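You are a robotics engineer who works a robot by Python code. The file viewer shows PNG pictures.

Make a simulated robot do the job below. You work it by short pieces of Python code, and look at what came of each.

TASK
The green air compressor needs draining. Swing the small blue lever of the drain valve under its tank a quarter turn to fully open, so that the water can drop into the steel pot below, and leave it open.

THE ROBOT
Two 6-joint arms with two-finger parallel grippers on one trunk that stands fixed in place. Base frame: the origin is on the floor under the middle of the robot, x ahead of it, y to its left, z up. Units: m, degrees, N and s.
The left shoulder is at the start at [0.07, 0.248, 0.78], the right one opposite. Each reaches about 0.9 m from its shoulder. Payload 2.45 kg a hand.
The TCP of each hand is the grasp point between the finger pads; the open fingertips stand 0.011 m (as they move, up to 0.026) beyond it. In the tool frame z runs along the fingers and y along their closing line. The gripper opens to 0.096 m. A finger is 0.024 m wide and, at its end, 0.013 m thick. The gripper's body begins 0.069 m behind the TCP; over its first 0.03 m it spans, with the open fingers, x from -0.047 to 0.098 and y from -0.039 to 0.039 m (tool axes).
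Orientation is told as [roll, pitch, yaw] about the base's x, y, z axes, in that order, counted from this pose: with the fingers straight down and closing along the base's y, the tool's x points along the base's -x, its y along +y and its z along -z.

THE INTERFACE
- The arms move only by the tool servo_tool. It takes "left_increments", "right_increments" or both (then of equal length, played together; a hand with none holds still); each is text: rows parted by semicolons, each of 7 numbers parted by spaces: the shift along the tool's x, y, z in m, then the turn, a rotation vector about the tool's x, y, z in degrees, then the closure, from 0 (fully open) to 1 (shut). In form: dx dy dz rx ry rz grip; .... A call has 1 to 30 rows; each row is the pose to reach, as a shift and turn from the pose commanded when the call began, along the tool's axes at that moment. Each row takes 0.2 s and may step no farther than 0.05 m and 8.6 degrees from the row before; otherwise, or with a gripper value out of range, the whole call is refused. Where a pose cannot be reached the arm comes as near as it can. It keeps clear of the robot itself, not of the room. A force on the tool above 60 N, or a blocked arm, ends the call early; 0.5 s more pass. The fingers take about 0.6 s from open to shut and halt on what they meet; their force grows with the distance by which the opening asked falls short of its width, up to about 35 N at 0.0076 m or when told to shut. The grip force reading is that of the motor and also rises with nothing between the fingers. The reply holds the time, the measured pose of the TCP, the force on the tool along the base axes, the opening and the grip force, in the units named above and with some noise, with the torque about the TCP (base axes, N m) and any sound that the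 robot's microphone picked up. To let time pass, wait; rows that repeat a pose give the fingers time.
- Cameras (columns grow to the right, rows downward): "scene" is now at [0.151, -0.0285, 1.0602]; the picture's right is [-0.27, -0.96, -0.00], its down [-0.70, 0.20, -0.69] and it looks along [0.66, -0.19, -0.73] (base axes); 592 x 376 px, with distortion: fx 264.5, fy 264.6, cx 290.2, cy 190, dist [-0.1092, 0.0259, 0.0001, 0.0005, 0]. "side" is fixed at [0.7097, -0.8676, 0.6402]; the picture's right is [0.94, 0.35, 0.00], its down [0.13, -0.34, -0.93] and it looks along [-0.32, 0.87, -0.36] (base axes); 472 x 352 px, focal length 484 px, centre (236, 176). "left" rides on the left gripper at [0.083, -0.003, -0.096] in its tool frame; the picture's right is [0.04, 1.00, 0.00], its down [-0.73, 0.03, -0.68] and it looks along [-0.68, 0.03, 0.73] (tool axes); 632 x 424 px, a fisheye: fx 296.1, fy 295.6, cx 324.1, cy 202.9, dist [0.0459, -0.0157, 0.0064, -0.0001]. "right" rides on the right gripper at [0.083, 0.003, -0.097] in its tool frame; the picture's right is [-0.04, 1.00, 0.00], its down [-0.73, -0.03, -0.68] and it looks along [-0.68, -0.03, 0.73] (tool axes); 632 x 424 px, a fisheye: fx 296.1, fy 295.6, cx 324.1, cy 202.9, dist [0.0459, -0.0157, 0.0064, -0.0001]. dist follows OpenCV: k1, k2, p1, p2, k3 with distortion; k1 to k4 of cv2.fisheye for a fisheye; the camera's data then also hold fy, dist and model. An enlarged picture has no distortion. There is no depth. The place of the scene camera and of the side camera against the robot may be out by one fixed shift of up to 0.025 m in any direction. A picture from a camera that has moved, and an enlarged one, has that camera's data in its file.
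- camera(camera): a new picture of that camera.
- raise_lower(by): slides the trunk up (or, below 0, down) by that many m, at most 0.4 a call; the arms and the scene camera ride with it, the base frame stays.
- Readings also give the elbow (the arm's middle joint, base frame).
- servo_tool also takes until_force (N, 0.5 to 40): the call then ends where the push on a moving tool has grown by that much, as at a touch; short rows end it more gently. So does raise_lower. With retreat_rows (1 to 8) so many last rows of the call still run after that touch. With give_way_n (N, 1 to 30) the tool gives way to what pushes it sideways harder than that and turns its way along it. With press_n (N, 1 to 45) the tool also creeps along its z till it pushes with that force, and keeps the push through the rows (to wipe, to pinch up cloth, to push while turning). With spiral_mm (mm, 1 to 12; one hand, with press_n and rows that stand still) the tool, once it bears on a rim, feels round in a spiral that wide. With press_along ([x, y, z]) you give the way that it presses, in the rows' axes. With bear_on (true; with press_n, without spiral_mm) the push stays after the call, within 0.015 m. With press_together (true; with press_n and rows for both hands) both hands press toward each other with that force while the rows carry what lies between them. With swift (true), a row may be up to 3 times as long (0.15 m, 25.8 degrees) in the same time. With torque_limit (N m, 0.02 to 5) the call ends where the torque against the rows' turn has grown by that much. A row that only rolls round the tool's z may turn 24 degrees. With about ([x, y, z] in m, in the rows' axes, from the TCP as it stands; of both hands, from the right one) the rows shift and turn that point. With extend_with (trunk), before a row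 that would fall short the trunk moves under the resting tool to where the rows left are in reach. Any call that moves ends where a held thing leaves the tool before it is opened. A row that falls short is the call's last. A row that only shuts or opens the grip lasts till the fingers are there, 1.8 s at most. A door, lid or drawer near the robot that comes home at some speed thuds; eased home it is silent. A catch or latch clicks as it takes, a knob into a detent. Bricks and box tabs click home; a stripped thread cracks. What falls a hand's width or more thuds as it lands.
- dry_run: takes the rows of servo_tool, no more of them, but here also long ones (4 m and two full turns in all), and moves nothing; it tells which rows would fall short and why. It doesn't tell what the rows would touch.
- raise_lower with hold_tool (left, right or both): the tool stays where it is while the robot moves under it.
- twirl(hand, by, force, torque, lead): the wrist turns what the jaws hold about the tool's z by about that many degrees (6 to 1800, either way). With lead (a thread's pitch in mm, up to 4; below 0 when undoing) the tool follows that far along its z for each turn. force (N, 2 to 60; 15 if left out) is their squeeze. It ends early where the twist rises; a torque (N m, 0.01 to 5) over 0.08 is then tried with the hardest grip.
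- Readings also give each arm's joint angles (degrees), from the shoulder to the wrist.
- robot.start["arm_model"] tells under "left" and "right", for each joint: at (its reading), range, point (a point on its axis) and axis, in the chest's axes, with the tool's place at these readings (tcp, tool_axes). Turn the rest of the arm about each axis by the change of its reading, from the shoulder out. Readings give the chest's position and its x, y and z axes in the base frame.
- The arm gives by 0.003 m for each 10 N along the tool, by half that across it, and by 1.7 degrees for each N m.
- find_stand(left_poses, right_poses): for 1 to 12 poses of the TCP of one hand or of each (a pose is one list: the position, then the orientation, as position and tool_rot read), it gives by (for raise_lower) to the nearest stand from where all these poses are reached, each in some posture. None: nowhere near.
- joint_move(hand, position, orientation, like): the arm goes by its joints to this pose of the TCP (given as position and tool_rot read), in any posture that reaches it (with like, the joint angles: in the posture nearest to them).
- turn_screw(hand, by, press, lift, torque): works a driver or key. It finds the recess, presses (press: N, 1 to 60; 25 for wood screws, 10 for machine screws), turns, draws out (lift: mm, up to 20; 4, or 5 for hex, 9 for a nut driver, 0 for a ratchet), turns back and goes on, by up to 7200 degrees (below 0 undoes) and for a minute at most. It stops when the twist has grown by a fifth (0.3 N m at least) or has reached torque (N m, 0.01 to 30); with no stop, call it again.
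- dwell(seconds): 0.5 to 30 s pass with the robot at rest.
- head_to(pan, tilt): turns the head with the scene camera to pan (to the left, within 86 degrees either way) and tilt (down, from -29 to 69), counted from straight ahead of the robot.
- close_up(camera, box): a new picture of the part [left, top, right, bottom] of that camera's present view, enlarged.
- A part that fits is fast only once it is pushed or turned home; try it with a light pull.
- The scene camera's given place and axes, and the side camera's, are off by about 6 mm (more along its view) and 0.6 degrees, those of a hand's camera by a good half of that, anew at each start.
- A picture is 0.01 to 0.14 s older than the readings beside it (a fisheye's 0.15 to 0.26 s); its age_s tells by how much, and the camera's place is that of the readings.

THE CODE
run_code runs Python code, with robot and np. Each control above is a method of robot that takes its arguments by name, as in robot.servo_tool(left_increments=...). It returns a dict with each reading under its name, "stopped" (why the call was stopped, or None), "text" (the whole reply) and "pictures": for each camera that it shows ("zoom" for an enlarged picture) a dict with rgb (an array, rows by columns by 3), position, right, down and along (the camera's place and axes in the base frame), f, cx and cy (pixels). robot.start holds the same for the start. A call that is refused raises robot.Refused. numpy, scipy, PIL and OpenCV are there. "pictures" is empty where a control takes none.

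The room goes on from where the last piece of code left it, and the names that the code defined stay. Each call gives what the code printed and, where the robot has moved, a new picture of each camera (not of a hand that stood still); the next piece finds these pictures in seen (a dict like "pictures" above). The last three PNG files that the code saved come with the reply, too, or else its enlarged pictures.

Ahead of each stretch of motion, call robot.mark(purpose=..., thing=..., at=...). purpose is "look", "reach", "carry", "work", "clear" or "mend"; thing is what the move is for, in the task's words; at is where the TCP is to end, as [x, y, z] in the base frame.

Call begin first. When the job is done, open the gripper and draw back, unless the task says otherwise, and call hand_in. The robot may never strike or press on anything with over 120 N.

Request:
begin()

```text
The code runs in /workdir/runs/start0.
clock: 0.0
left_position: [0.3398, 0.2474, 0.4372]
left_tool_rot: [0.1, 0.1, -0.1]
left_wrist_force: [-0.3, -0.3, -0.2]
left_wrist_torque: [-0.03, 0.01, -0.01]
left_gripper_width: 0.0959
left_finger_force: 0.0
left_joint angles: [121.2, 0.0, 0.0, 139.9, 0.0, 18.8, 0.0]
left_elbow: [0.4061, 0.2473, 0.9454]
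right_position: [0.2912, -0.3646, 0.4359]
right_tool_rot: [0.1, 0.1, 0.0]
right_wrist_force: [-1.6, -0.3, -0.2]
right_wrist_torque: [-0.02, 0.02, -0.02]
right_gripper_width: 0.0961
right_finger_force: 0.0
right_joint angles: [128.2, 53.0, 0.0, 143.2, 50.4, 39.7, -89.1]
right_elbow: [0.2661, -0.5495, 0.8952]
trunk travel left (down, up): [-0.265, 0.575]
chest position: [0.0025, 0.0001, 0.7804]
chest axes: [[1.0, 0.0002, -0.0031], [-0.0002, 1.0, 0.0011], [0.0031, -0.0011, 1.0]]
head pan, tilt: [-15.7, 46.4]
at 0 s; pictures: scene, right, left, side
```

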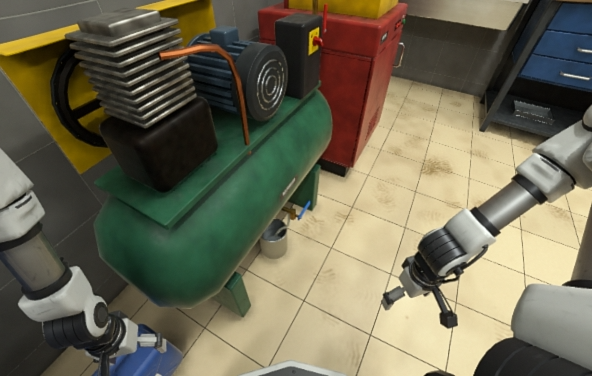

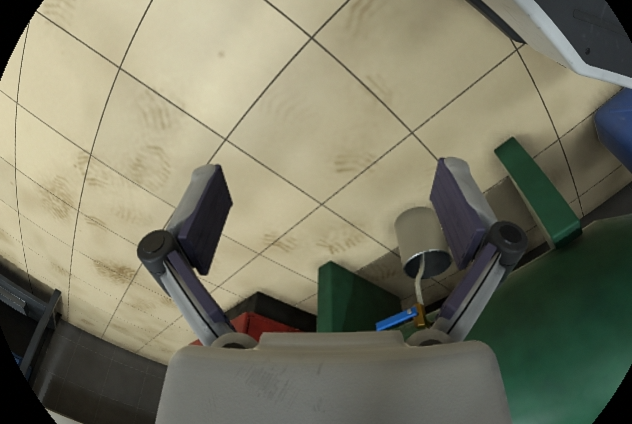

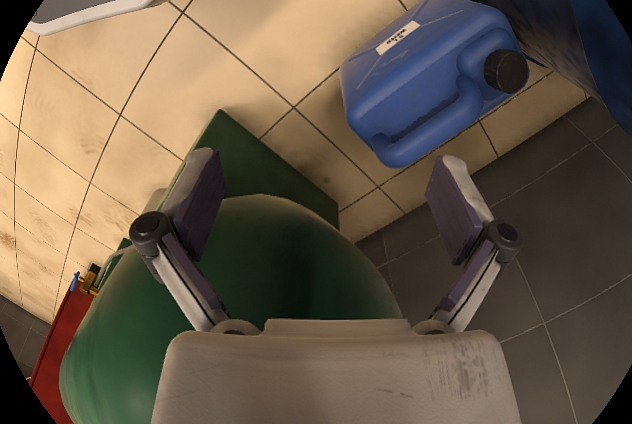

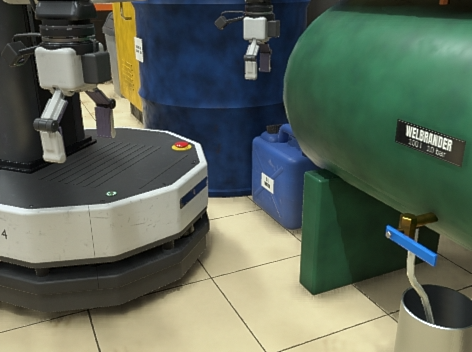

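```python
from PIL import Image
import cv2
print(robot.start.keys())
print(robot.start["arm_model"])
z1=robot.close_up(camera="side",box=[370,190,460,280])
z2=robot.close_up(camera="scene",box=[255,180,335,260])
z3=robot.close_up(camera="right",box=[360,270,450,350])
for i,z in enumerate([z1,z2,z3]):
    p=z["pictures"]["zoom"]
    print({k:v for k,v in p.items() if k!='rgb'},p['rgb'].shape)
    Image.fromarray(p['rgb']).save(f"z{i}.png")
```

```text
dict_keys(['stopped', 'text', 'clock', 'left_position', 'left_tool_rot', 'left_wrist_force', 'left_wrist_torque', 'left_gripper_width', 'left_finger_force', 'left_joint angles', 'left_elbow', 'right_position', 'right_tool_rot', 'right_wrist_force', 'right_wrist_torque', 'right_gripper_width', 'right_finger_force', 'right_joint angles', 'right_elbow', 'trunk travel left (down, up)', 'chest position', 'chest axes', 'head pan, tilt', 'pictures', 'arm_model'])
{'left': {'at': [121.21, 0.02, 0.0, 139.87, 0.01, 18.78, -0.02], 'range': [[-66.0, 170.0], [-23.0, 147.0], [0.0, 0.0], [2.0, 144.0], [-164.0, 164.0], [-115.0, 115.0], [-172.0, 172.0]], 'point': [[0.0676, 0.1768, 0.0003], [0.0676, 0.2491, 0.0002], [0.1638, 0.2492, 0.0589], [0.4045, 0.2494, 0.1694], [0.4024, 0.2492, 0.0652], [0.3353, 0.249, -0.1355], [0.3355, 0.2489, -0.1905]], 'axis': [[0.0, -1.0, 0.0011], [-0.5208, 0.0009, 0.8537], [0.0, 0.0, 0.0], [-0.0003, 1.0, -0.0013], [0.3171, 0.0013, 0.9484], [0.0004, -1.0, 0.0012], [-0.0052, 0.0012, 1.0]], 'slides': [False, False, False, False, False, False, False], 'tcp': [0.3363, 0.2487, -0.3421], 'tool_axes': [[-1.0, 0.0, -0.0052], [0.0, 1.0, -0.0012], [0.0052, -0.0012, -1.0]]}, 'right': {'at': [128.22, 52.96, 0.0, 143.22, 50.41, 39.73, -89.13], 'range': [[-66.0, 170.0], [-23.0, 147.0], [0.0, 0.0], [2.0, 144.0], [-164.0, 164.0],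 [-115.0, 115.0], [-172.0, 172.0]], 'point': [[0.0676, -0.1751, 0.0006], [0.0676, -0.2474, 0.0007], [0.1208, -0.3373, 0.043], [0.2643, -0.5472, 0.1174], [0.2878, -0.4984, 0.0282], [0.2865, -0.3633, -0.1346], [0.2868, -0.3634, -0.1896]], 'axis': [[0.0, -1.0, 0.0011], [0.6211, -0.0008, -0.7837], [0.0, 0.0, 0.0], [0.6255, 0.603, 0.4951], [-0.0063, 0.6385, -0.7696], [-0.9999, -0.0157, -0.0048], [0.0048, -0.0009, -1.0]], 'slides': [False, False, False, False, False, False, False], 'tcp': [0.2875, -0.3635, -0.3412], 'tool_axes': [[-1.0, -0.0005, -0.0048], [-0.0005, 1.0, -0.0009], [0.0048, -0.0009, -1.0]]}}
{'position': array([ 0.7097, -0.8676,  0.6402]), 'right': array([0.9382, 0.346 , 0.    ]), 'down': array([ 0.126 , -0.3417, -0.9313]), 'along': array([-0.3222,  0.8738, -0.3641]), 'f': 1891.2, 'cx': -451.0, 'cy': -54.8, 'age_s': 0.08} (352, 472, 3)
{'position': array([ 0.151 , -0.0285,  1.0602]), 'right': array([-2.700e-01, -9.629e-01, -2.000e-04]), 'down': array([-0.6995,  0.1963, -0.6871]), 'along': array([ 0.6617, -0.1854, -0.7265]), 'f': 1244.1, 'cx': 273.1, 'cy': 47.0, 'age_s': 0.036} (380, 592, 3)
{'position': array([ 0.2069, -0.3631,  0.5326]), 'right': array([0.039 , 0.9992, 0.002 ]), 'down': array([ 0.7346, -0.03  ,  0.6778]), 'along': array([ 0.6774, -0.0249, -0.7353]), 'f': 1737.8, 'cx': -215.2, 'cy': -381.0, 'age_s': 0.236} (632, 632, 3)
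at 0 s; pictures: z0.png, z1.png, z2.png
```

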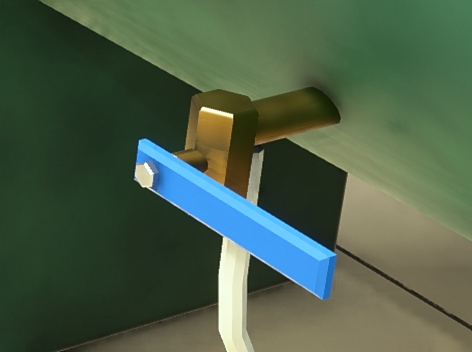

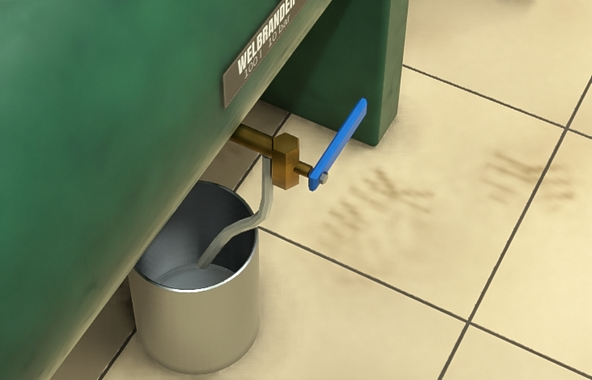

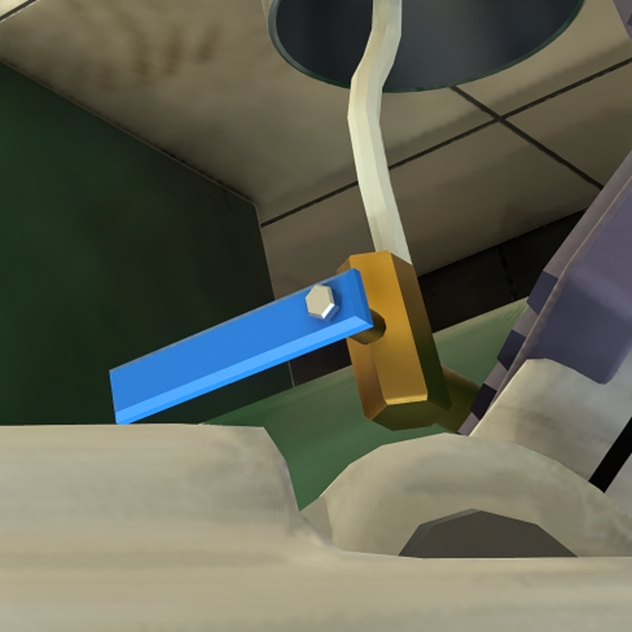

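```python
P=[z["pictures"]["zoom"] for z in (z1,z2,z3)]
def ray(p,u,v):
    d=p['along']+p['right']*(u-p['cx'])/p['f']+p['down']*(v-p['cy'])/p['f']
    return np.array(p['position']),d/np.linalg.norm(d)
def tri(rs):
    A=np.zeros((3,3));b=np.zeros(3)
    for o,d in rs:
        M=np.eye(3)-np.outer(d,d);A+=M;b+=M@o
    x=np.linalg.solve(A,b)
    return x,[np.round(np.linalg.norm(np.cross(x-o,d)),4) for o,d in rs]
def proj(p,x):
    d=np.array(x)-p['position']
    return np.array([p['cx']+p['f']*(d@p['right'])/(d@p['along']),p['cy']+p['f']*(d@p['down'])/(d@p['along'])])
np.set_printoptions(precision=4,suppress=True)
pts={'nut':[(145,175),(325,178),(319,300)],'tiptop':[(332,256),(364,99),(119,423)],'roottop':[(141,141),(313,177),(371,322)],'bodytop':[(221,100),(286,142),(405,413)]}
for k,v in pts.items():
    rs=[ray(p,*uv) for p,uv in zip(P,v)]
    print(k,tri(rs),tri(rs[:2])[0],tri(rs[1:])[0],tri([rs[0],rs[2]])[0])
z4=robot.close_up(camera="left",box=[55,245,125,315])
Image.fromarray(z4["pictures"]["zoom"]['rgb']).save("z3.png")
z5=robot.close_up(camera="side",box=[260,90,472,352])
Image.fromarray(z5["pictures"]["zoom"]['rgb']).save("z4.png")
z6=robot.close_up(camera="scene",box=[180,80,420,330])
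Image.fromarray(z6["pictures"]["zoom"]['rgb']).save("z5.png")
```

```text
nut (array([ 0.6988, -0.2232,  0.304 ]), [np.float64(0.009), np.float64(0.0016), np.float64(0.0081)]) [ 0.6984 -0.2205  0.3092] [ 0.7046 -0.2252  0.2936] [ 0.6995 -0.2237  0.3046]
tiptop (array([ 0.7606, -0.2755,  0.3119]), [np.float64(0.009), np.float64(0.0023), np.float64(0.0082)]) [ 0.7601 -0.272   0.3165] [ 0.7675 -0.2783  0.3014] [ 0.7611 -0.2768  0.313 ]
roottop (array([ 0.6959, -0.2119,  0.3122]), [np.float64(0.0087), np.float64(0.0012), np.float64(0.0077)]) [ 0.6955 -0.21    0.3176] [ 0.7006 -0.2137  0.3029] [ 0.6967 -0.2115  0.3124]
bodytop (array([ 0.7223, -0.1995,  0.327 ]), [np.float64(0.0089), np.float64(0.0015), np.float64(0.0085)]) [ 0.7215 -0.1966  0.3326] [ 0.7296 -0.201   0.3162] [ 0.7225 -0.2007  0.3278]
at 0 s; pictures: z3.png, z4.png, z5.png
```

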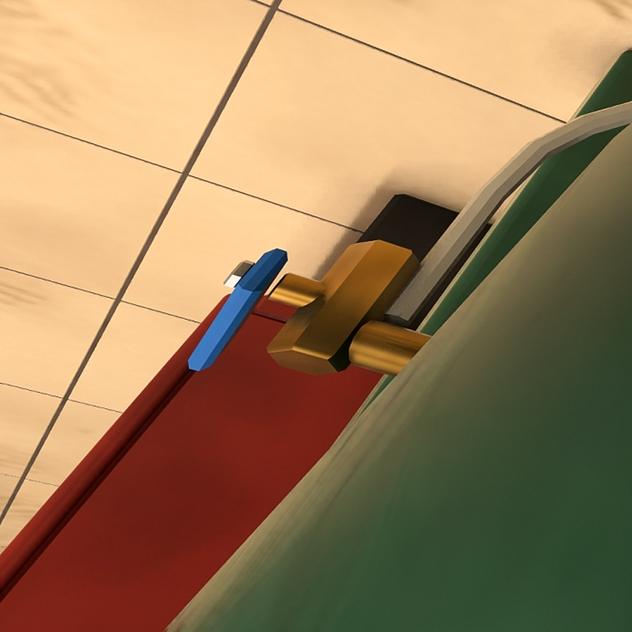

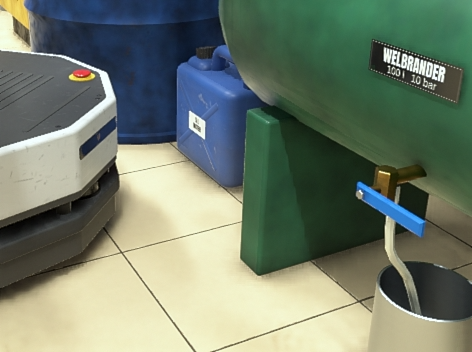

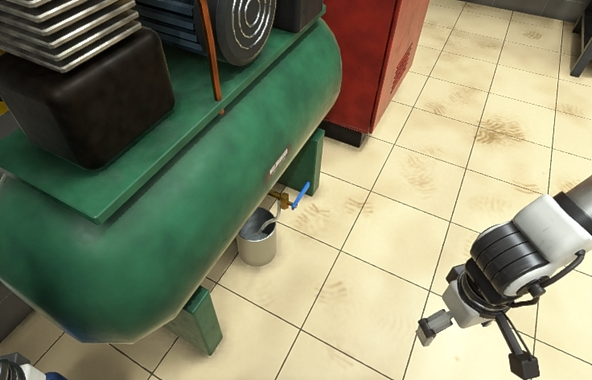

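```python
from scipy.optimize import least_squares
P4=P+[z4["pictures"]["zoom"]]
pts={'nut':[(145,175),(325,178),(319,300),(233,273)],'tiptop':[(332,256),(364,99),(119,423),(198,369)],'roottop':[(141,141),(313,177),(371,322),(248,291)],'bodytop':[(221,100),(286,142),(405,413),(310,361)]}
for k,v in pts.items():
    rs=[ray(p,*uv) for p,uv in zip(P4,v)]
    print(k,tri(rs[2:]),tri(rs))
def res(x):
    s=x[:3];r=[]
    for i,(k,v) in enumerate(pts.items()):
        X=x[3+3*i:6+3*i]
        for j,(p,uv) in enumerate(zip(P4,v)):
            o,d=ray(p,*uv)
            if j<2:o=o+s
            r+=list(np.cross(X-o,d))
    return np.array(r+list(0.3*s))
o=least_squares(res,np.r_[0,0,0,[0.7,-0.22,0.3]*4])
print(o.x.reshape(-1,3),np.abs(o.fun).max())
S=robot.start['pictures']
for k,p in S.items(): print(k,{a:b for a,b in p.items() if a!='rgb'})
za=robot.close_up(camera="side",box=[380,100,472,180])
zb=robot.close_up(camera="scene",box=[265,160,325,215])
zc=robot.close_up(camera="side",box=[160,40,360,260])
for n,z in zip("abc",(za,zb,zc)): Image.fromarray(z["pictures"]["zoom"]['rgb']).save(f"z{n}.png")
```

```text
nut (array([ 0.6818, -0.2315,  0.3033]), [np.float64(0.0012), np.float64(0.0012)]) (array([ 0.6931, -0.2268,  0.305 ]), [np.float64(0.0128), np.float64(0.0055), np.float64(0.0057), np.float64(0.0125)])
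tiptop (array([ 0.7445, -0.2825,  0.3102]), [np.float64(0.0012), np.float64(0.0012)]) (array([ 0.7553, -0.2786,  0.3124]), [np.float64(0.0125), np.float64(0.0056), np.float64(0.0055), np.float64(0.0118)])
roottop (array([ 0.6802, -0.2192,  0.3109]), [np.float64(0.001), np.float64(0.001)]) (array([ 0.6907, -0.2152,  0.3129]), [np.float64(0.0122), np.float64(0.0045), np.float64(0.0055), np.float64(0.0116)])
bodytop (array([ 0.709 , -0.2074,  0.3232]), [np.float64(0.0016), np.float64(0.0016)]) (array([ 0.7177, -0.2026,  0.3267]), [np.float64(0.0123), np.float64(0.0053), np.float64(0.0058), np.float64(0.0115)])
[[-0.0144 -0.0101 -0.0071]
 [ 0.6833 -0.2313  0.3027]
 [ 0.7453 -0.2825  0.3098]
 [ 0.6809 -0.2197  0.3105]
 [ 0.7076 -0.2068  0.3243]] 0.004326531222352329
scene {'position': array([ 0.151 , -0.0285,  1.0602]), 'right': array([-0.27  , -0.9629, -0.0002]), 'down': array([-0.6995,  0.1963, -0.6871]), 'along': array([ 0.6617, -0.1854, -0.7265]), 'f': 264.5, 'cx': 290.2, 'cy': 190.0, 'fy': 264.6, 'dist': array([-0.1092,  0.0259,  0.0001,  0.0005,  0.    ]), 'model': 'radial', 'age_s': 0.036}
right {'position': array([ 0.2069, -0.3631,  0.5326]), 'right': array([0.039 , 0.9992, 0.002 ]), 'down': array([ 0.7346, -0.03  ,  0.6778]), 'along': array([ 0.6774, -0.0249, -0.7353]), 'f': 296.1, 'cx': 324.1, 'cy': 202.9, 'fy': 295.6, 'dist': array([ 0.0459, -0.0157,  0.0064, -0.0001]), 'model': 'fisheye', 'age_s': 0.236}
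left {'position': array([0.2556, 0.2436, 0.5331]), 'right': array([-0.0416,  0.9991,  0.0006]), 'down': array([0.7343, 0.0303, 0.6782]), 'along': array([ 0.6775,  0.0287, -0.7349]), 'f': 296.1, 'cx': 324.1, 'cy': 202.9, 'fy': 295.6, 'dist': array([ 0.0459, -0.0157,  0.0064, -0.0001]), 'model': 'fisheye', 'age_s': 0.227}
side {'position': array([ 0.7097, -0.8676,  0.6402]), 'right': array([0.9382, 0.346 , 0.    ]), 'down': array([ 0.126 , -0.3417, -0.9313]), 'along': array([-0.3222,  0.8738, -0.3641]), 'f': 483.6, 'cx': 236.0, 'cy': 176.0, 'age_s': 0.08}
at 0 s; pictures: za.png, zb.png, zc.png
```

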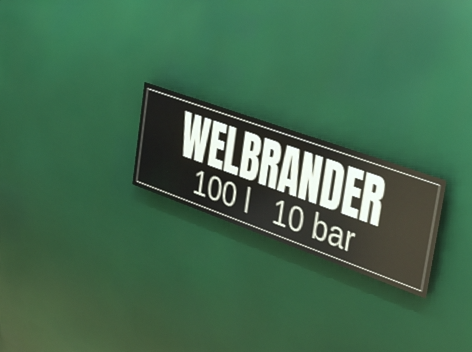

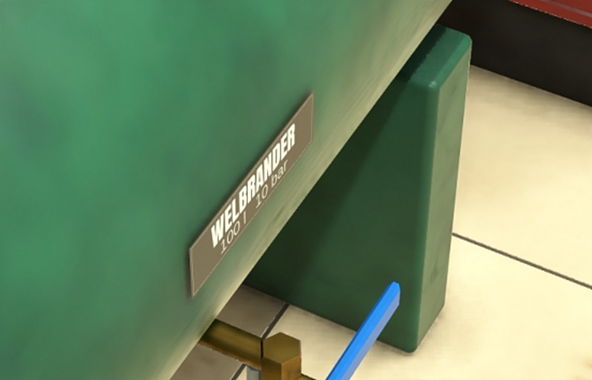

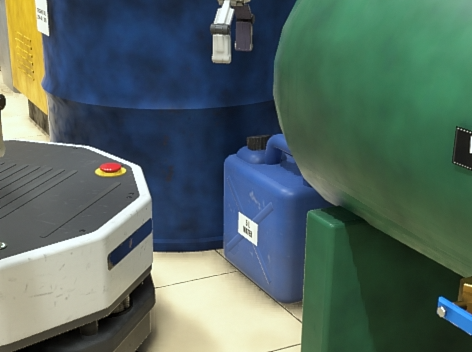

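```python
from scipy.spatial.transform import Rotation as Rot
sh=o.x[:3]
def rayS(p,u,v):
    a,d=ray(p,u,v);return a+sh,d
pa,pb,pc=[z["pictures"]["zoom"] for z in (za,zb,zc)]
L=[]
for a,b in [((146,82),(190,248)),((446,181),(313,93)),((425,297),(313,140)),((133,184),(192,297))]:
    x=tri([rayS(pa,*a),rayS(pb,*b)]);print(x);L.append(x[0])
print((L[1]-L[0]),np.degrees(np.arctan2(*(L[1]-L[0])[[1,0]])),np.degrees(np.arctan2(*(L[2]-L[3])[[1,0]])))
def rayF(p,u,v):
    K=np.array([[p['f'],0,p['cx']],[0,p['fy'],p['cy']],[0,0,1]])
    if p['model']=='fisheye': n=cv2.fisheye.undistortPoints(np.array([[[u,v]]],float),K,np.array(p['dist']))[0,0]
    else: n=cv2.undistortPoints(np.array([[[u,v]]],float),K,np.array(p['dist']))[0,0]
    d=p['along']+p['right']*n[0]+p['down']*n[1]
    return np.array(p['position']),d/np.linalg.norm(d)
print('cap',tri([rayS(pc,258,137),rayF(S['left'],511,72)]))
print('label',tri([rayS(pc,247,228),rayF(S['left'],397,37)]))
print('estop',[ (lambda r:r[0]+r[1]*(z-r[0][2])/r[1][2])(rayS(pc,110,167)) for z in (0.25,0.3)])
def onz(r,z): return r[0]+r[1]*(z-r[0][2])/r[1][2]
for uv in [(342,70),(348,120),(392,166),(440,0),(528,85)]: print('can',onz(rayF(S['left'],*uv),0.2))
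# floor tile line direction
pz=z6["pictures"]["zoom"]
print('legs',onz(rayS(pz,211,355),0),onz(rayS(pz,313,196),0))
R0=np.diag([-1.,1,-1])
def rpy2R(r): return Rot.from_euler('xyz',r,degrees=True).as_matrix()@R0
def R2rpy(R): return Rot.from_matrix(R@R0.T).as_euler('xyz',degrees=True)
```

```text
(array([ 0.6754, -0.1539,  0.4516]), [np.float64(0.0049), np.float64(0.0049)])
(array([ 0.7607, -0.2371,  0.4501]), [np.float64(0.0057), np.float64(0.0057)])
(array([ 0.7611, -0.2381,  0.416 ]), [np.float64(0.0048), np.float64(0.0048)])
(array([ 0.6757, -0.1539,  0.4168]), [np.float64(0.0043), np.float64(0.0043)])
[ 0.0852 -0.0833 -0.0016] -44.333290517121966 -44.58173702211096
cap (array([0.3221, 0.4439, 0.2542]), [np.float64(0.0036), np.float64(0.0036)])
label (array([0.3325, 0.3488, 0.1132]), [np.float64(0.0042), np.float64(0.0042)])
estop [array([0.1435, 0.2051, 0.25  ]), array([0.2155, 0.0638, 0.3   ])]
can [0.3573 0.2683 0.2   ]
can [0.4214 0.2804 0.2   ]
can [0.4886 0.3485 0.2   ]
can [0.2648 0.3671 0.2   ]
can [0.3428 0.5131 0.2   ]
legs [0.4964 0.0473 0.    ] [ 0.9238 -0.3784  0.    ]
at 0 s; pictures: none, as the robot has not moved
```

```python
for k in ('scene','left','side'):
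    im=Image.fromarray(S[k]['rgb']);im.resize((im.width*2,im.height*2),Image.LANCZOS).save(k+'2.png')
ang=np.radians(-44.7)
a_=np.array([np.cos(ang),np.sin(ang),0]);n_=np.array([-np.sin(ang),np.cos(ang),0]);up=np.array([0,0,1.])
piv=np.array([0.688,-0.2265,0.303])
def grasp(th,yaw=0,r=0.06,pitch=0):
    Rg=np.column_stack([-a_,np.cross(n_,-a_),n_])
    Rg=Rot.from_rotvec(-up*np.radians(yaw)).as_matrix()@Rot.from_rotvec(-a_*np.radians(pitch)).as_matrix()@Rg
    Q=Rot.from_rotvec(-n_*np.radians(th)).as_matrix()
    return piv+Q@(a_*r),Q@Rg
for yaw in (0,10,17,25):
    poses=[]
    for th in (-90,-45,0,45,90):
        p,R=grasp(th,yaw);poses.append(list(map(float,np.r_[p,R2rpy(R)])))
    print(yaw,np.round(poses,3))
    print(robot.find_stand(right_poses=poses)['text'])
```

```text
solution.py:74: UserWarning: Gimbal lock detected. Setting third angle to zero since it is not possible to uniquely determine all angles.
0 [[  0.688  -0.226   0.243 134.7    90.      0.   ]
 [  0.718  -0.256   0.261  90.     45.    -44.7  ]
 [  0.731  -0.269   0.303  90.      0.    -44.7  ]
 [  0.718  -0.256   0.345  90.    -45.    -44.7  ]
 [  0.688  -0.226   0.363  45.3   -90.      0.   ]]
by: -0.2
10 [[   0.688   -0.226    0.243    0.      80.    -134.7  ]
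 [   0.718   -0.256    0.261   80.149   44.136  -58.702]
 [   0.731   -0.269    0.303   90.       0.     -54.7  ]
 [   0.718   -0.256    0.345   99.851  -44.136  -58.702]
 [   0.688   -0.226    0.363  180.     -80.    -134.7  ]]
by: -0.2
17 [[   0.688   -0.226    0.243    0.      73.    -134.7  ]
 [   0.718   -0.256    0.261   73.703   42.548  -68.082]
 [   0.731   -0.269    0.303   90.       0.     -61.7  ]
 [   0.718   -0.256    0.345  106.297  -42.548  -68.082]
 [   0.688   -0.226    0.363  180.     -73.    -134.7  ]]
by: -0.2
25 [[   0.688   -0.226    0.243    0.      65.    -134.7  ]
 [   0.718   -0.256    0.261   67.09    39.856  -78.103]
 [   0.731   -0.269    0.303   90.       0.     -69.7  ]
 [   0.718   -0.256    0.345  112.91   -39.856  -78.103]
 [   0.688   -0.226    0.363  180.     -65.    -134.7  ]]
by: -0.2
at 0 s; pictures: scene, side, scene2.png, left2.png, side2.png
```

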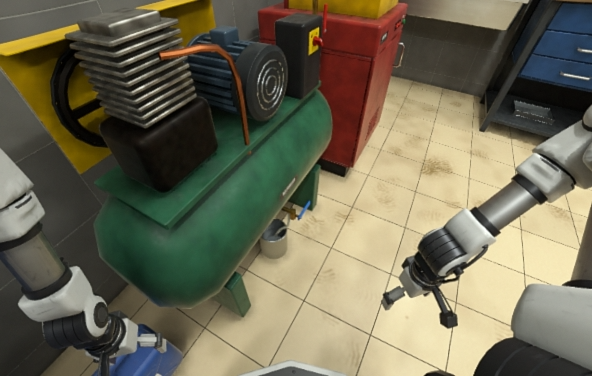

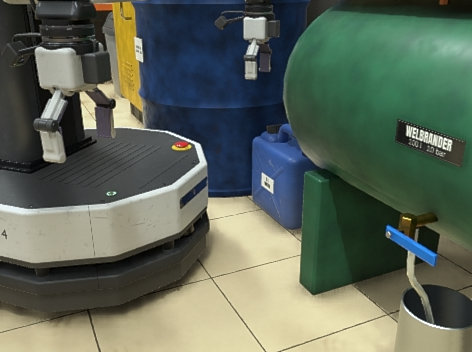

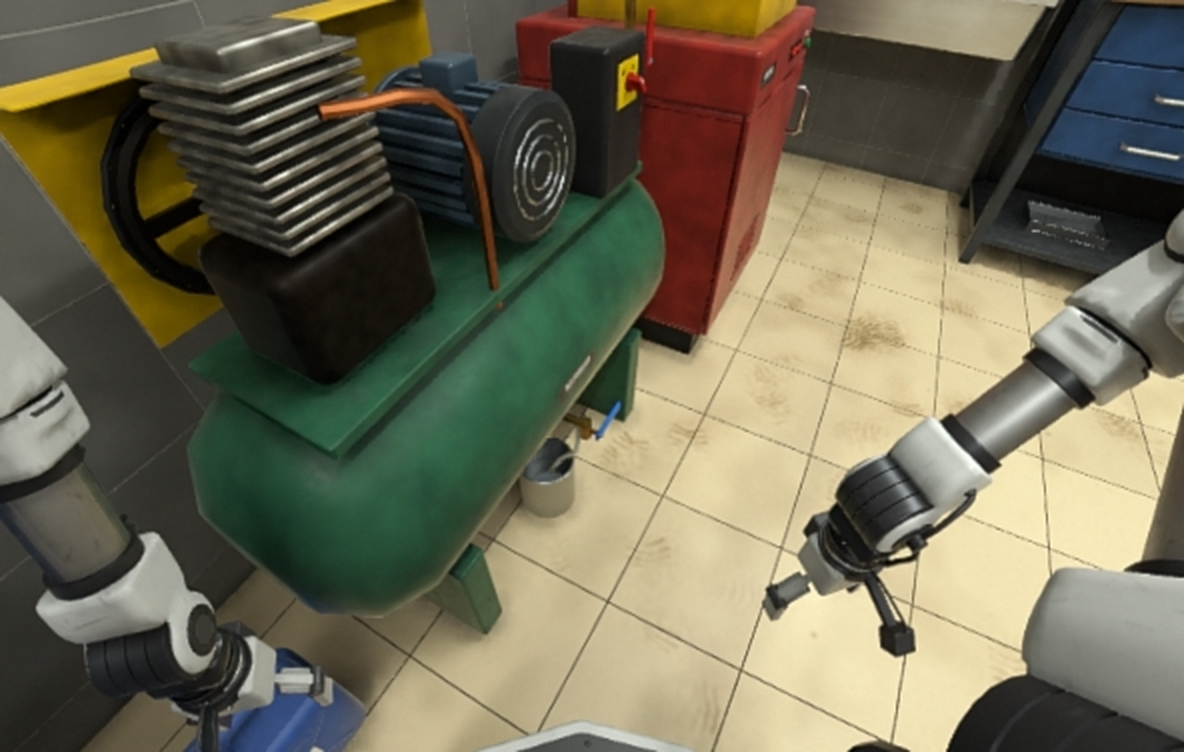

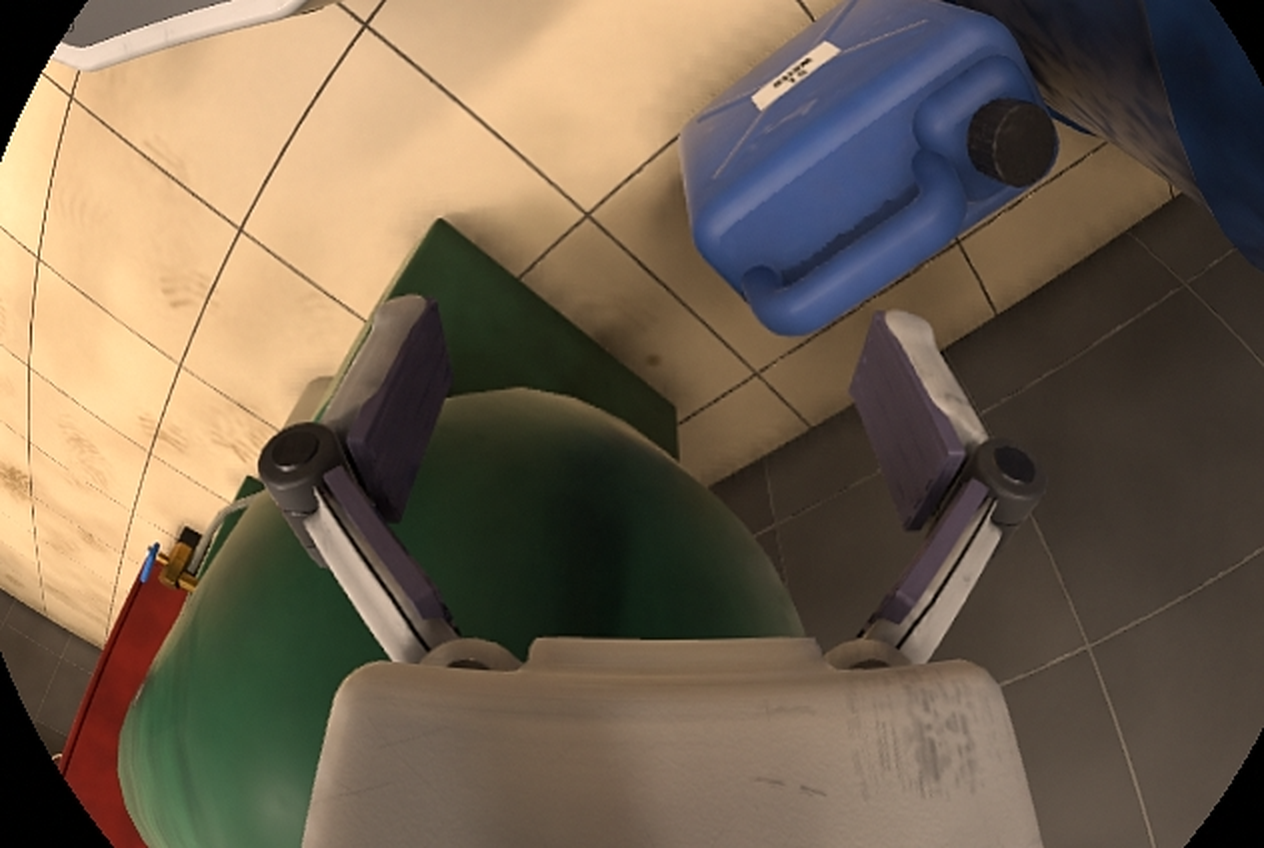

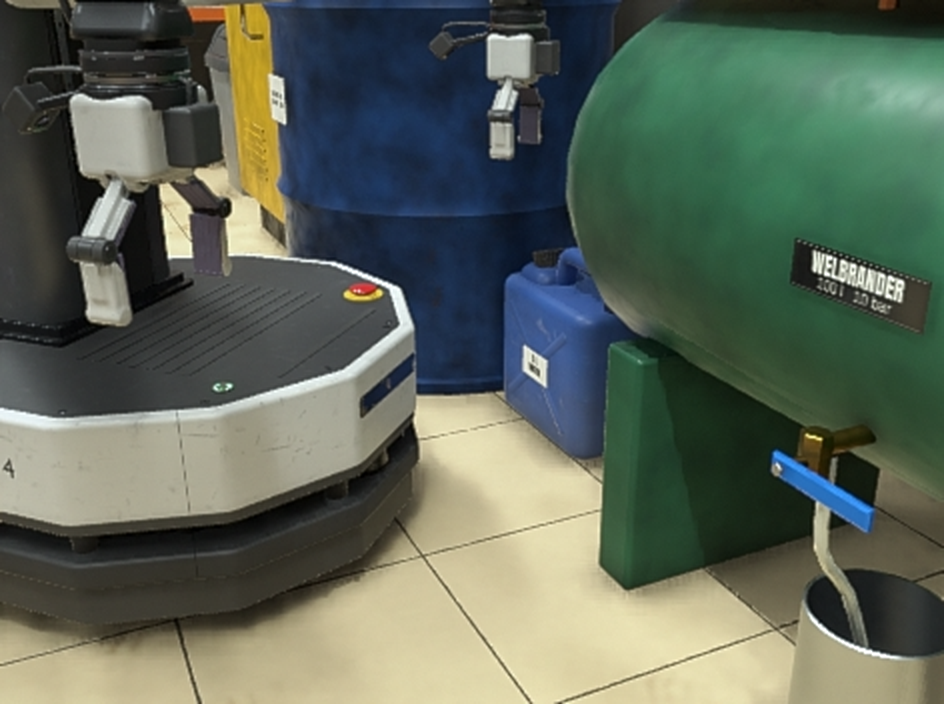

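```python
sil=[]
for uv in [(188,450),(199,512),(250,560),(320,611),(382,616),(440,582),(520,480),(600,375),(660,285),(660,222)]:
    r=rayF(S['scene'],uv[0]/2,uv[1]/2);sil.append((r[0]+sh,r[1]))
for uv in [(650,22),(600,75),(568,160),(568,208),(585,265),(610,310),(720,375),(900,475)]:
    sil.append(rayS(S['side'],uv[0]/2,uv[1]/2))
for uv in [(460,396),(525,388),(580,401),(680,462),(760,548),(800,630),(120,750),(185,605)]:
    sil.append(rayF(S['left'],uv[0]/2,uv[1]/2))
def sd(X,q):
    n0,z0,r,a0,a1,e=q
    A=X@a_;da=(A-np.clip(A,a0,a1))/e
    return np.sqrt(da**2+(X@n_-n0)**2+(X[...,2]-z0)**2)-r
ts=np.linspace(0.05,2,2000)[:,None]
f=lambda q:[sd(o_+ts*d,q).min() for o_,d in sil]
tk=least_squares(f,[0.54,0.43,0.18,0.3,0.9,1]);print(tk.x,tk.fun)
for dz in (0,0.05,0.1,0.15,0.2):
    G=np.array([[0.34+x,0.247+y,z-dz] for x in (-0.047,0.047) for y in (-0.045,0.045) for z in np.linspace(0.5,0.7,11)])
    print(dz,sd(G,tk.x).min())
for uv in [(190,365),(338,452)]:
    r=rayF(S['scene'],uv[0]/2,uv[1]/2);print('plate',onz((r[0]+sh,r[1]),tk.x[1]+tk.x[2]+0.02))
AM=robot.start['arm_model']
def fk(q,side='right',all_=False):
    m=AM[side];R=np.eye(3);t=np.zeros(3);Ps=[]
    for i in range(7):
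        ax=np.array(m['axis'][i]);pt=np.array(m['point'][i]);Ps.append(R@pt+t)
        if np.linalg.norm(ax)==0: continue
        Q=Rot.from_rotvec(ax/np.linalg.norm(ax)*np.radians(q[i]-m['at'][i])).as_matrix()
        t=R@(pt-Q@pt)+t;R=R@Q
    out=R@np.array(m['tcp'])+t,R@np.array(m['tool_axes']).T
    return (out+(Ps,)) if all_ else out
C=np.array(robot.start['chest axes']).T;c0=np.array(robot.start['chest position'])
def ik(p,R,dz,q0):
    pc_=C.T@(p-c0-up*dz);Rc=C.T@R;idx=[0,1,3,4,5,6]
    rg=np.array(AM['right']['range'])[idx]
    def f(x):
        q=np.zeros(7);q[idx]=x;a,b=fk(q)
        return np.r_[a-pc_,0.2*Rot.from_matrix(b@Rc.T).as_rotvec()]
    s=least_squares(f,np.clip(np.array(q0)[idx],rg[:,0]+.01,rg[:,1]-.01),bounds=(rg[:,0],rg[:,1]),x_scale=50,gtol=1e-12)
    q=np.zeros(7);q[idx]=s.x;return q,np.linalg.norm(s.fun)
from scipy.spatial.transform import Slerp
for dz in (-0.12,-0.16,-0.2):
  for yaw in (0,15):
    q=np.array(AM['right']['at']);p0=np.array(robot.start['right_position'])+up*dz;Rs=rpy2R(robot.start['right_tool_rot'])
    pg,Rg=grasp(0,yaw);pp=pg-Rg[:,2]*0.08
    sl=Slerp([0,1],Rot.from_matrix([Rs,Rg]))
    print('dz',dz,'yaw',yaw)
    for i,t in enumerate(np.linspace(0,1,21)):
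        q,e=ik(p0+(pp-p0)*t,sl(t).as_matrix(),dz,q)
        if i%5==0:print('  ',t,q.round(0),round(e,4))
    qg,e=ik(pg,Rg,dz,q);print('  g',qg.round(0),round(e,4),fk(qg,all_=True)[2][3]+c0+up*dz)
    for sgn in (1,-1):
        q=qg
        for th in range(15,91,15):
            q,e=ik(*grasp(sgn*th,yaw),dz,q)
            if th%45==0:print('  ',sgn*th,q.round(0),round(e,4))
```

```text
[0.5644 0.4226 0.1988 0.2882 0.9992 0.7101] [ 0.0018  0.0049 -0.0147  0.004   0.0067  0.004   0.0087  0.0121  0.0052
 -0.0012  0.0001 -0.0005 -0.003  -0.0059 -0.0096 -0.0057 -0.0093 -0.0082
 -0.0021  0.005   0.0057  0.0022  0.0024  0.0005 -0.0031  0.0001]
0 0.07658602055765121
0.05 0.06690179043475267
0.1 0.06549747593941987
0.15 0.06558849158467259
0.2 0.06549747593941987
plate [0.6584 0.2902 0.6414]
plate [0.4825 0.109  0.6414]
dz -0.12 yaw 0
   0.0 [128.  53.   0. 142.  51.  39. -90.] 0.0
   0.25 [ 129.   57.    0.  127.   71.   11. -109.] 0.0
   0.5 [117.  47.   0. 109.  70. -27. -94.] 0.0
   0.75 [100.  35.   0.  88.  87. -63. -87.] 0.0
   1.0 [ 82.  24.   0.  61. 111. -85. -69.] 0.0
  g [ 79.  16.   0.  50. 117. -79. -63.] 0.0 [ 0.418  -0.353   0.5612]
   45 [  88.   17.    0.   65.  116.  -80. -114.] 0.0
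   90 [  94.   16.    0.   79.  118.  -82. -167.] 0.0
   -45 [ 72.  15.   0.  44. 119. -79. -18.] 0.0
   -90 [ 73.  12.   0.  53. 122. -82.  19.] 0.0
dz -0.12 yaw 15
   0.0 [128.  53.   0. 142.  51.  39. -90.] 0.0
   0.25 [129.  58.   0. 130.  44.  14. -80.] 0.0
   0.5 [117.  48.   0. 116. -81.  27.  59.] 0.0
   0.75 [101.  35.   0. 100. -73.  63.  78.] 0.0
   1.0 [ 86.  21.   0.  79. -51.  86.  97.] 0.0
  g [ 83.  14.   0.  65. -45.  78. 104.] 0.0 [ 0.4297 -0.3358  0.5898]
   45 [ 84.  14.   0.  67. -47.  89.  60.] 0.0
   90 [ 85.  13.   0.  68. -56.  97.  15.] 0.0
   -45 [ 83.  13.   0.  65. -52.  69. 150.] 0.0
   -90 [ 87.  11.   0.  80. -48.  69. 172.] 0.0566
dz -0.16 yaw 0
   0.0 [128.  53.   0. 142.  51.  39. -90.] 0.0
   0.25 [ 132.   58.    0.  127.   78.   13. -115.] 0.0
   0.5 [121.  50.   0. 111.  64. -24. -89.] 0.0
   0.75 [105.  38.   0.  92.  85. -59. -86.] 0.0
   1.0 [ 89.  26.   0.  69. 108. -84. -71.] 0.0
  g [ 86.  17.   0.  59. 115. -79. -65.] 0.0 [ 0.426  -0.3602  0.568 ]
   45 [  95.   18.    0.   72.  114.  -79. -115.] 0.0
   90 [ 100.   17.    0.   84.  117.  -80. -168.] 0.0
   -45 [ 80.  16.   0.  55. 118. -80. -22.] 0.0
   -90 [ 81.  13.   0.  63. 121. -83.  16.] 0.0
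dz -0.16 yaw 15
   0.0 [128.  53.   0. 142.  51.  39. -90.] 0.0
   0.25 [132.  60.   0. 130.  53.  16. -89.] 0.0
   0.5 [121.  51.   0. 118. -82.  23.  60.] 0.0
   0.75 [107.  37.   0. 104. -75.  59.  77.] 0.0
   1.0 [ 93.  23.   0.  86. -53.  85.  95.] 0.0
  g [ 90.  15.   0.  73. -46.  78. 102.] 0.0 [ 0.4339 -0.3424  0.5924]
   45 [ 91.  15.   0.  74. -48.  89.  59.] 0.0
   90 [ 92.  15.   0.  75. -57.  96.  14.] 0.0
   -45 [ 90.  14.   0.  72. -53.  69. 148.] 0.0
   -90 [ 93.  12.   0.  86. -50.  69. 172.] 0.0534
dz -0.2 yaw 0
   0.0 [128.  53.   0. 142.  51.  39. -90.] 0.0
   0.25 [ 134.   60.    0.  128.   82.   16. -119.] 0.0
   0.5 [125.  52.   0. 112.  56. -21. -81.] 0.0
   0.75 [111.  40.   0.  96.  82. -56. -84.] 0.0
   1.0 [ 96.  28.   0.  76. 105. -82. -72.] 0.0
  g [ 93.  19.   0.  67. 113. -78. -67.] 0.0 [ 0.4274 -0.3673  0.5704]
   45 [ 101.   19.    0.   77.  113.  -77. -115.] 0.0
   90 [ 106.   18.    0.   89.  116.  -78. -167.] 0.0
   -45 [ 87.  17.   0.  64. 116. -80. -24.] 0.0
   -90 [ 88.  15.   0.  72. 119. -83.  14.] 0.0
dz -0.2 yaw 15
   0.0 [128.  53.   0. 142.  51.  39. -90.] 0.0
   0.25 [135.  61.   0. 131.  60.  18. -97.] 0.0
   0.5 [126.  54.   0. 120. -84.  18.  61.] 0.0
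   0.75 [112.  40.   0. 107. -76.  55.  77.] 0.0
   1.0 [100.  25.   0.  92. -55.  83.  93.] 0.0
  g [ 97.  16.   0.  79. -47.  77. 101.] 0.0 [ 0.433  -0.349   0.5928]
   45 [ 97.  16.   0.  80. -50.  88.  58.] 0.0
   90 [ 98.  16.   0.  82. -59.  95.  13.] 0.0
   -45 [ 96.  16.   0.  79. -54.  68. 147.] 0.0
   -90 [ 98.  13.   0.  91. -51.  69. 172.] 0.0513
at 0 s; pictures: none, as the robot has not moved
```

```python
dz=-0.15
q0=np.array(AM['right']['at'])
F=np.diag([-1.,-1,1])
for name,flip,qs in (('A',np.eye(3),[89,26,0,69,108,-84,-71]),('B',F,[89,26,0,69,-72,84,-71]),('C',np.eye(3),[89,26,0,69,-72,84,109])):
    pg,Rg=grasp(0,0);Rg=Rg@flip
    q1,e=ik(pg-0.08*n_,Rg,dz,qs);print(name,q1.round(0),e)
    for t in np.linspace(0,1,7):
        p,R=fk(q0+(q1-q0)*t);print('   ',C@p+c0+up*dz,R[:,2])
for yaw in (-8,0,8):
  for pitch in (-8,0,8):
    q,e=ik(*grasp(90,yaw,0.06,pitch),dz,[100,17,0,84,117,-80,-165]);print(yaw,pitch,q.round(0),round(e,4),grasp(0,yaw,0.06,pitch)[1][:,2])
```

```text
A [ 87.  25.   0.  67. 109. -84. -70.] 2.1760887821143051e-16
    [ 0.289  -0.363   0.2879] [ 0.0048 -0.0009 -1.    ]
    [ 0.3255 -0.3573  0.2503] [-0.0266  0.1784 -0.9836]
    [ 0.3869 -0.353   0.2236] [ 0.0725  0.3487 -0.9344]
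    [ 0.467  -0.3512  0.212 ] [ 0.2652  0.4854 -0.8331]
    [ 0.5527 -0.3489  0.2211] [ 0.4863  0.5859 -0.6483]
    [ 0.6274 -0.341   0.2531] [ 0.657   0.6604 -0.3636]
    [ 0.6744 -0.3256  0.303 ] [0.7035 0.7107 0.0014]
B [ 87.  25.   0.  67. -71.  84. -70.] 1.9135497732290076e-16
    [ 0.289  -0.363   0.2879] [ 0.0048 -0.0009 -1.    ]
    [ 0.3879 -0.451   0.2629] [ 0.2751 -0.2752 -0.9212]
    [ 0.4905 -0.5087  0.2689] [ 0.5728 -0.4045 -0.713 ]
    [ 0.5848 -0.5191  0.2917] [ 0.8339 -0.327  -0.4447]
    [ 0.6547 -0.4808  0.3131] [ 0.9783 -0.0522 -0.2006]
    [ 0.6863 -0.4081  0.3187] [ 0.9408  0.3362 -0.0446]
    [ 0.6744 -0.3256  0.303 ] [0.7035 0.7107 0.0014]
C [ 87.  25.   0.  67. -71.  84. 110.] 2.772804162019659e-16
    [ 0.289  -0.363   0.2879] [ 0.0048 -0.0009 -1.    ]
    [ 0.388  -0.451   0.2629] [ 0.2751 -0.2753 -0.9212]
    [ 0.4905 -0.5087  0.2689] [ 0.5728 -0.4046 -0.7129]
    [ 0.5848 -0.5192  0.2917] [ 0.8339 -0.3271 -0.4446]
    [ 0.6547 -0.4808  0.3131] [ 0.9783 -0.0523 -0.2005]
    [ 0.6863 -0.4081  0.3188] [ 0.9408  0.3361 -0.0446]
    [ 0.6744 -0.3256  0.303 ] [0.7035 0.7107 0.0014]
-8 -8 [ 101.   18.    0.   80.  104.  -73. -159.] 0.0 [0.5918 0.794  0.1392]
-8 0 [ 103.   17.    0.   86.  115.  -71. -167.] 0.0 [0.5976 0.8018 0.    ]
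-8 8 [ 104.   15.    0.   91.  125.  -72. -172.] 0.0044 [ 0.5918  0.794  -0.1392]
0 -8 [  97.   18.    0.   76.  107.  -81. -161.] 0.0 [0.6965 0.7039 0.1392]
0 0 [  99.   16.    0.   83.  117.  -81. -167.] 0.0 [0.7034 0.7108 0.    ]
0 8 [ 100.   15.    0.   88.  127.  -81. -172.] 0.0024 [ 0.6965  0.7039 -0.1392]
8 -8 [  92.   17.    0.   72.  111.  -90. -162.] 0.0 [0.7877 0.6001 0.1392]
8 0 [  94.   15.    0.   79.  120.  -89. -167.] 0.0 [0.7955 0.606  0.    ]
8 8 [  95.   14.    0.   84.  130.  -90. -171.] 0.0 [ 0.7877  0.6001 -0.1392]
at 0 s; pictures: none, as the robot has not moved
```

```python
pg,Rg=grasp(0,0);pp=pg-0.07*n_
robot.mark(purpose="reach",thing="small blue lever of the drain valve",at=[float(v) for v in pg])
r=robot.raise_lower(by=-0.15);print(r['text'])
if not r['stopped']:
    q1,e=ik(pp,Rg,dz,[89,26,0,69,108,-84,-71])
    r=robot.joint_move(hand="right",position=[float(v) for v in pp],orientation=[float(v) for v in R2rpy(Rg)],like=[float(v) for v in q1]);print(r['text'])
```

```text
clock: 2.5
left_position: [0.3389, 0.248, 0.2867]
left_tool_rot: [0.1, 0.1, -0.1]
left_wrist_force: [-0.3, -0.1, 0.4]
left_wrist_torque: [-0.04, 0.02, 0.04]
left_gripper_width: 0.0959
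left_finger_force: 0.1
left_joint angles: [121.2, -0.1, 0.0, 139.8, 0.0, 18.7, 0.1]
left_elbow: [0.4075, 0.2469, 0.799]
right_position: [0.2891, -0.3644, 0.2868]
right_tool_rot: [0.1, 0.1, 0.1]
right_wrist_force: [-0.6, -0.5, -0.1]
right_wrist_torque: [-0.02, -0.01, 0.0]
right_gripper_width: 0.0961
right_finger_force: 0.1
right_joint angles: [128.2, 53.0, 0.0, 143.1, 50.6, 39.6, -89.4]
right_elbow: [0.2659, -0.5499, 0.748]
trunk travel left (down, up): [-0.115, 0.725]
chest position: [0.0023, 0.0008, 0.6306]
chest axes: [[1.0, 0.0, -0.0031], [0.0, 1.0, 0.001], [0.0031, -0.001, 1.0]]
head pan, tilt: [-15.7, 46.4]
clock: 6.1
left_position: [0.3389, 0.248, 0.2863]
left_tool_rot: [0.1, 0.1, -0.1]
left_wrist_force: [-0.4, -1.1, -0.3]
left_wrist_torque: [-0.01, 0.0, 0.01]
left_gripper_width: 0.0959
left_finger_force: 0.1
left_joint angles: [121.2, -0.1, 0.0, 139.8, 0.0, 18.8, 0.1]
left_elbow: [0.4075, 0.2469, 0.799]
right_position: [0.6805, -0.319, 0.3024]
right_tool_rot: [90.1, -0.1, -44.6]
right_wrist_force: [0.5, 0.2, -0.2]
right_wrist_torque: [-0.03, 0.0, -0.01]
right_gripper_width: 0.0961
right_finger_force: 0.0
right_joint angles: [87.6, 24.4, 0.0, 67.1, 109.4, -84.0, -70.5]
right_elbow: [0.4116, -0.4038, 0.5836]
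trunk travel left (down, up): [-0.115, 0.725]
chest position: [0.0028, 0.001, 0.6306]
chest axes: [[1.0, 0.0, -0.004], [0.0, 1.0, 0.0008], [0.004, -0.0008, 1.0]]
head pan, tilt: [-15.7, 46.4]
at 6 s; pictures: scene, right, left, side
```

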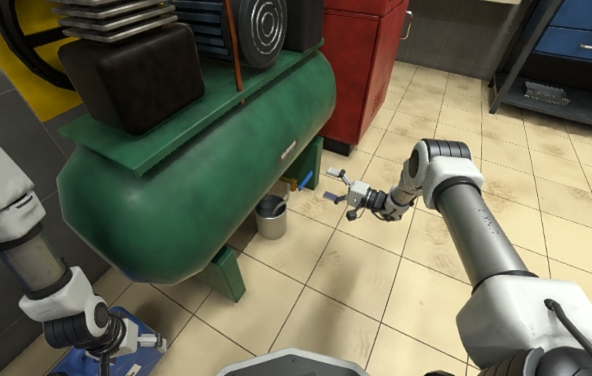

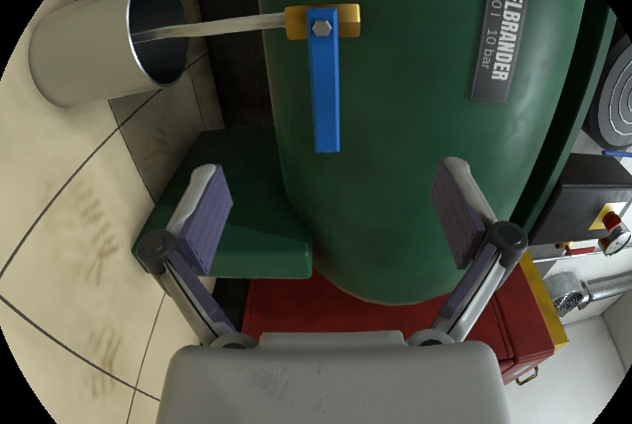

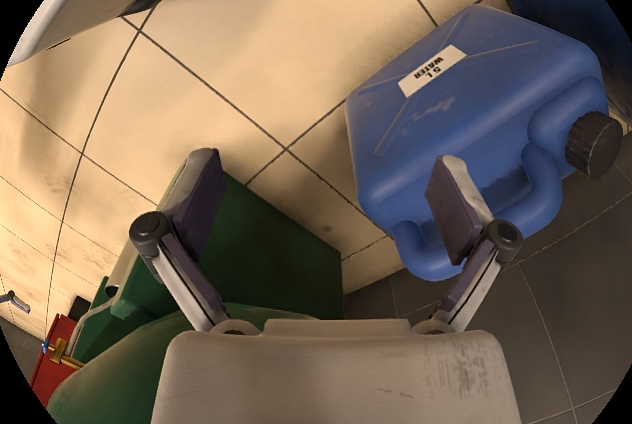

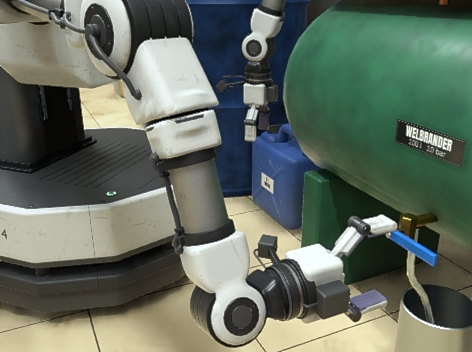

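```python
y1=robot.close_up(camera="right",box=[240,0,410,170])["pictures"]["zoom"]
y2=robot.close_up(camera="scene",box=[250,150,360,240])["pictures"]["zoom"]
y3=robot.close_up(camera="left",box=[20,315,90,385])["pictures"]["zoom"]
for n,z in zip("123",(y1,y2,y3)): Image.fromarray(z['rgb']).save(f"y{n}.png")
for X in o.x.reshape(-1,3)[1:]: print(proj(y1,X),proj(y3,X))
```

```text
[297.1637 101.3803] [260.3277  89.0506]
[349.7633 544.0848] [258.3357 112.7762]
[347.2246  10.2046] [261.8769  99.5591]
[420.997   65.6116] [289.0409 125.7025]
at 6 s; pictures: y1.png, y2.png, y3.png
```

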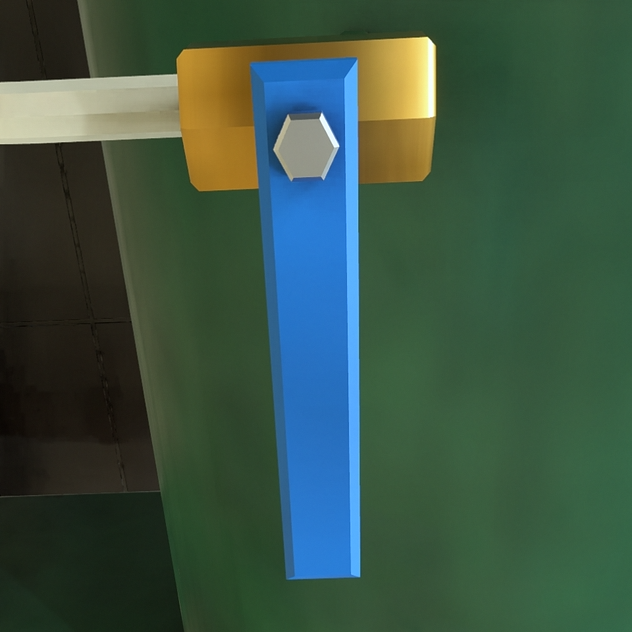

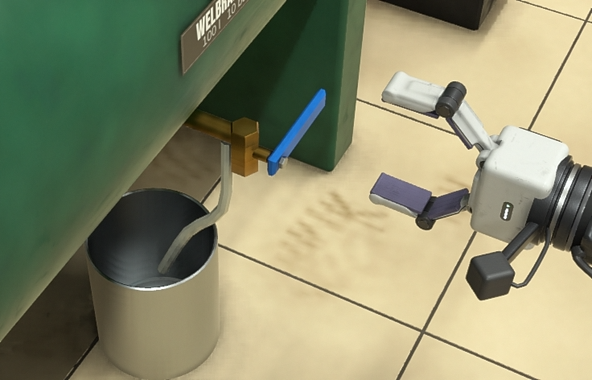

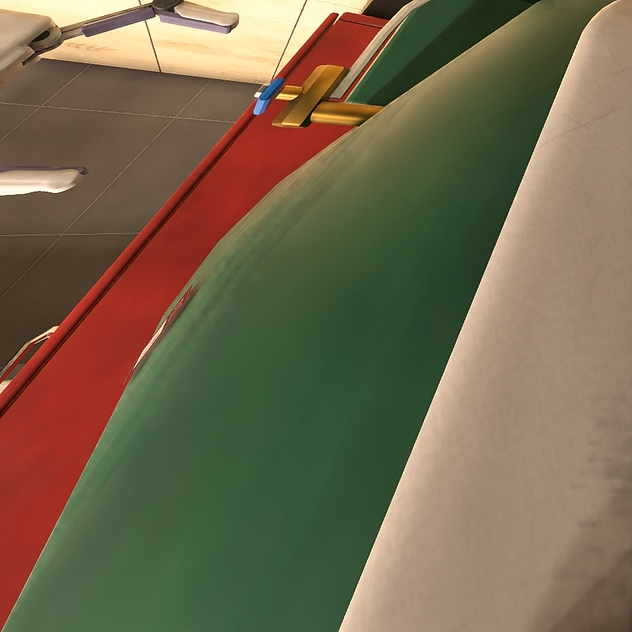

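```python
B=np.array([a_,n_,up])
nut=tri([ray(y1,306,146),ray(P4[2],319,300),ray(P4[3],233,273),ray(y3,256,92)]);print(nut,B@nut[0])
x=tri([ray(y1,306,146),ray(P4[2],319,300)]);print(x,B@x[0])
tip=tri([ray(y1,360,576),ray(P4[2],119,423),ray(P4[3],198,369),ray(y3,257,115)]);print(tip,B@tip[0])
x=tri([ray(y1,360,576),ray(P4[2],119,423)]);print(x,B@x[0])
root=tri([ray(y1,358,57),ray(P4[2],374,324),ray(P4[3],248,291)]);print(root,B@root[0])
x=tri([ray(y1,358,57),ray(P4[2],374,324)]);print(x,B@x[0])
def onn(r,n): return r[0]+r[1]*(n-r[0]@n_)/(r[1]@n_)
for uv in [(250,61),(358,57),(286,579),(360,576)]: print(B@onn(ray(y1,*uv),0.321))
```

```text
(array([ 0.6845, -0.2337,  0.3033]), [np.float64(0.003), np.float64(0.0027), np.float64(0.0024), np.float64(0.0014)]) [0.6509 0.3153 0.3033]
(array([ 0.6904, -0.2309,  0.3024]), [np.float64(0.0022), np.float64(0.0022)]) [0.6532 0.3214 0.3024]
(array([ 0.7474, -0.2853,  0.3104]), [np.float64(0.004), np.float64(0.0031), np.float64(0.0026), np.float64(0.0011)]) [0.7319 0.3229 0.3104]
(array([ 0.747 , -0.2857,  0.3114]), [np.float64(0.0034), np.float64(0.0034)]) [0.7319 0.3223 0.3114]
(array([ 0.6831, -0.2208,  0.3108]), [np.float64(0.0035), np.float64(0.003), np.float64(0.0024)]) [0.6409 0.3235 0.3108]
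(array([ 0.6885, -0.218 ,  0.3108]), [np.float64(0.0025), np.float64(0.0025)]) [0.6427 0.3294 0.3108]
[0.6437 0.321  0.2958]
[0.6439 0.321  0.312 ]
[0.7352 0.321  0.2957]
[0.7351 0.321  0.3119]
at 6 s; pictures: none, as the robot has not moved
```

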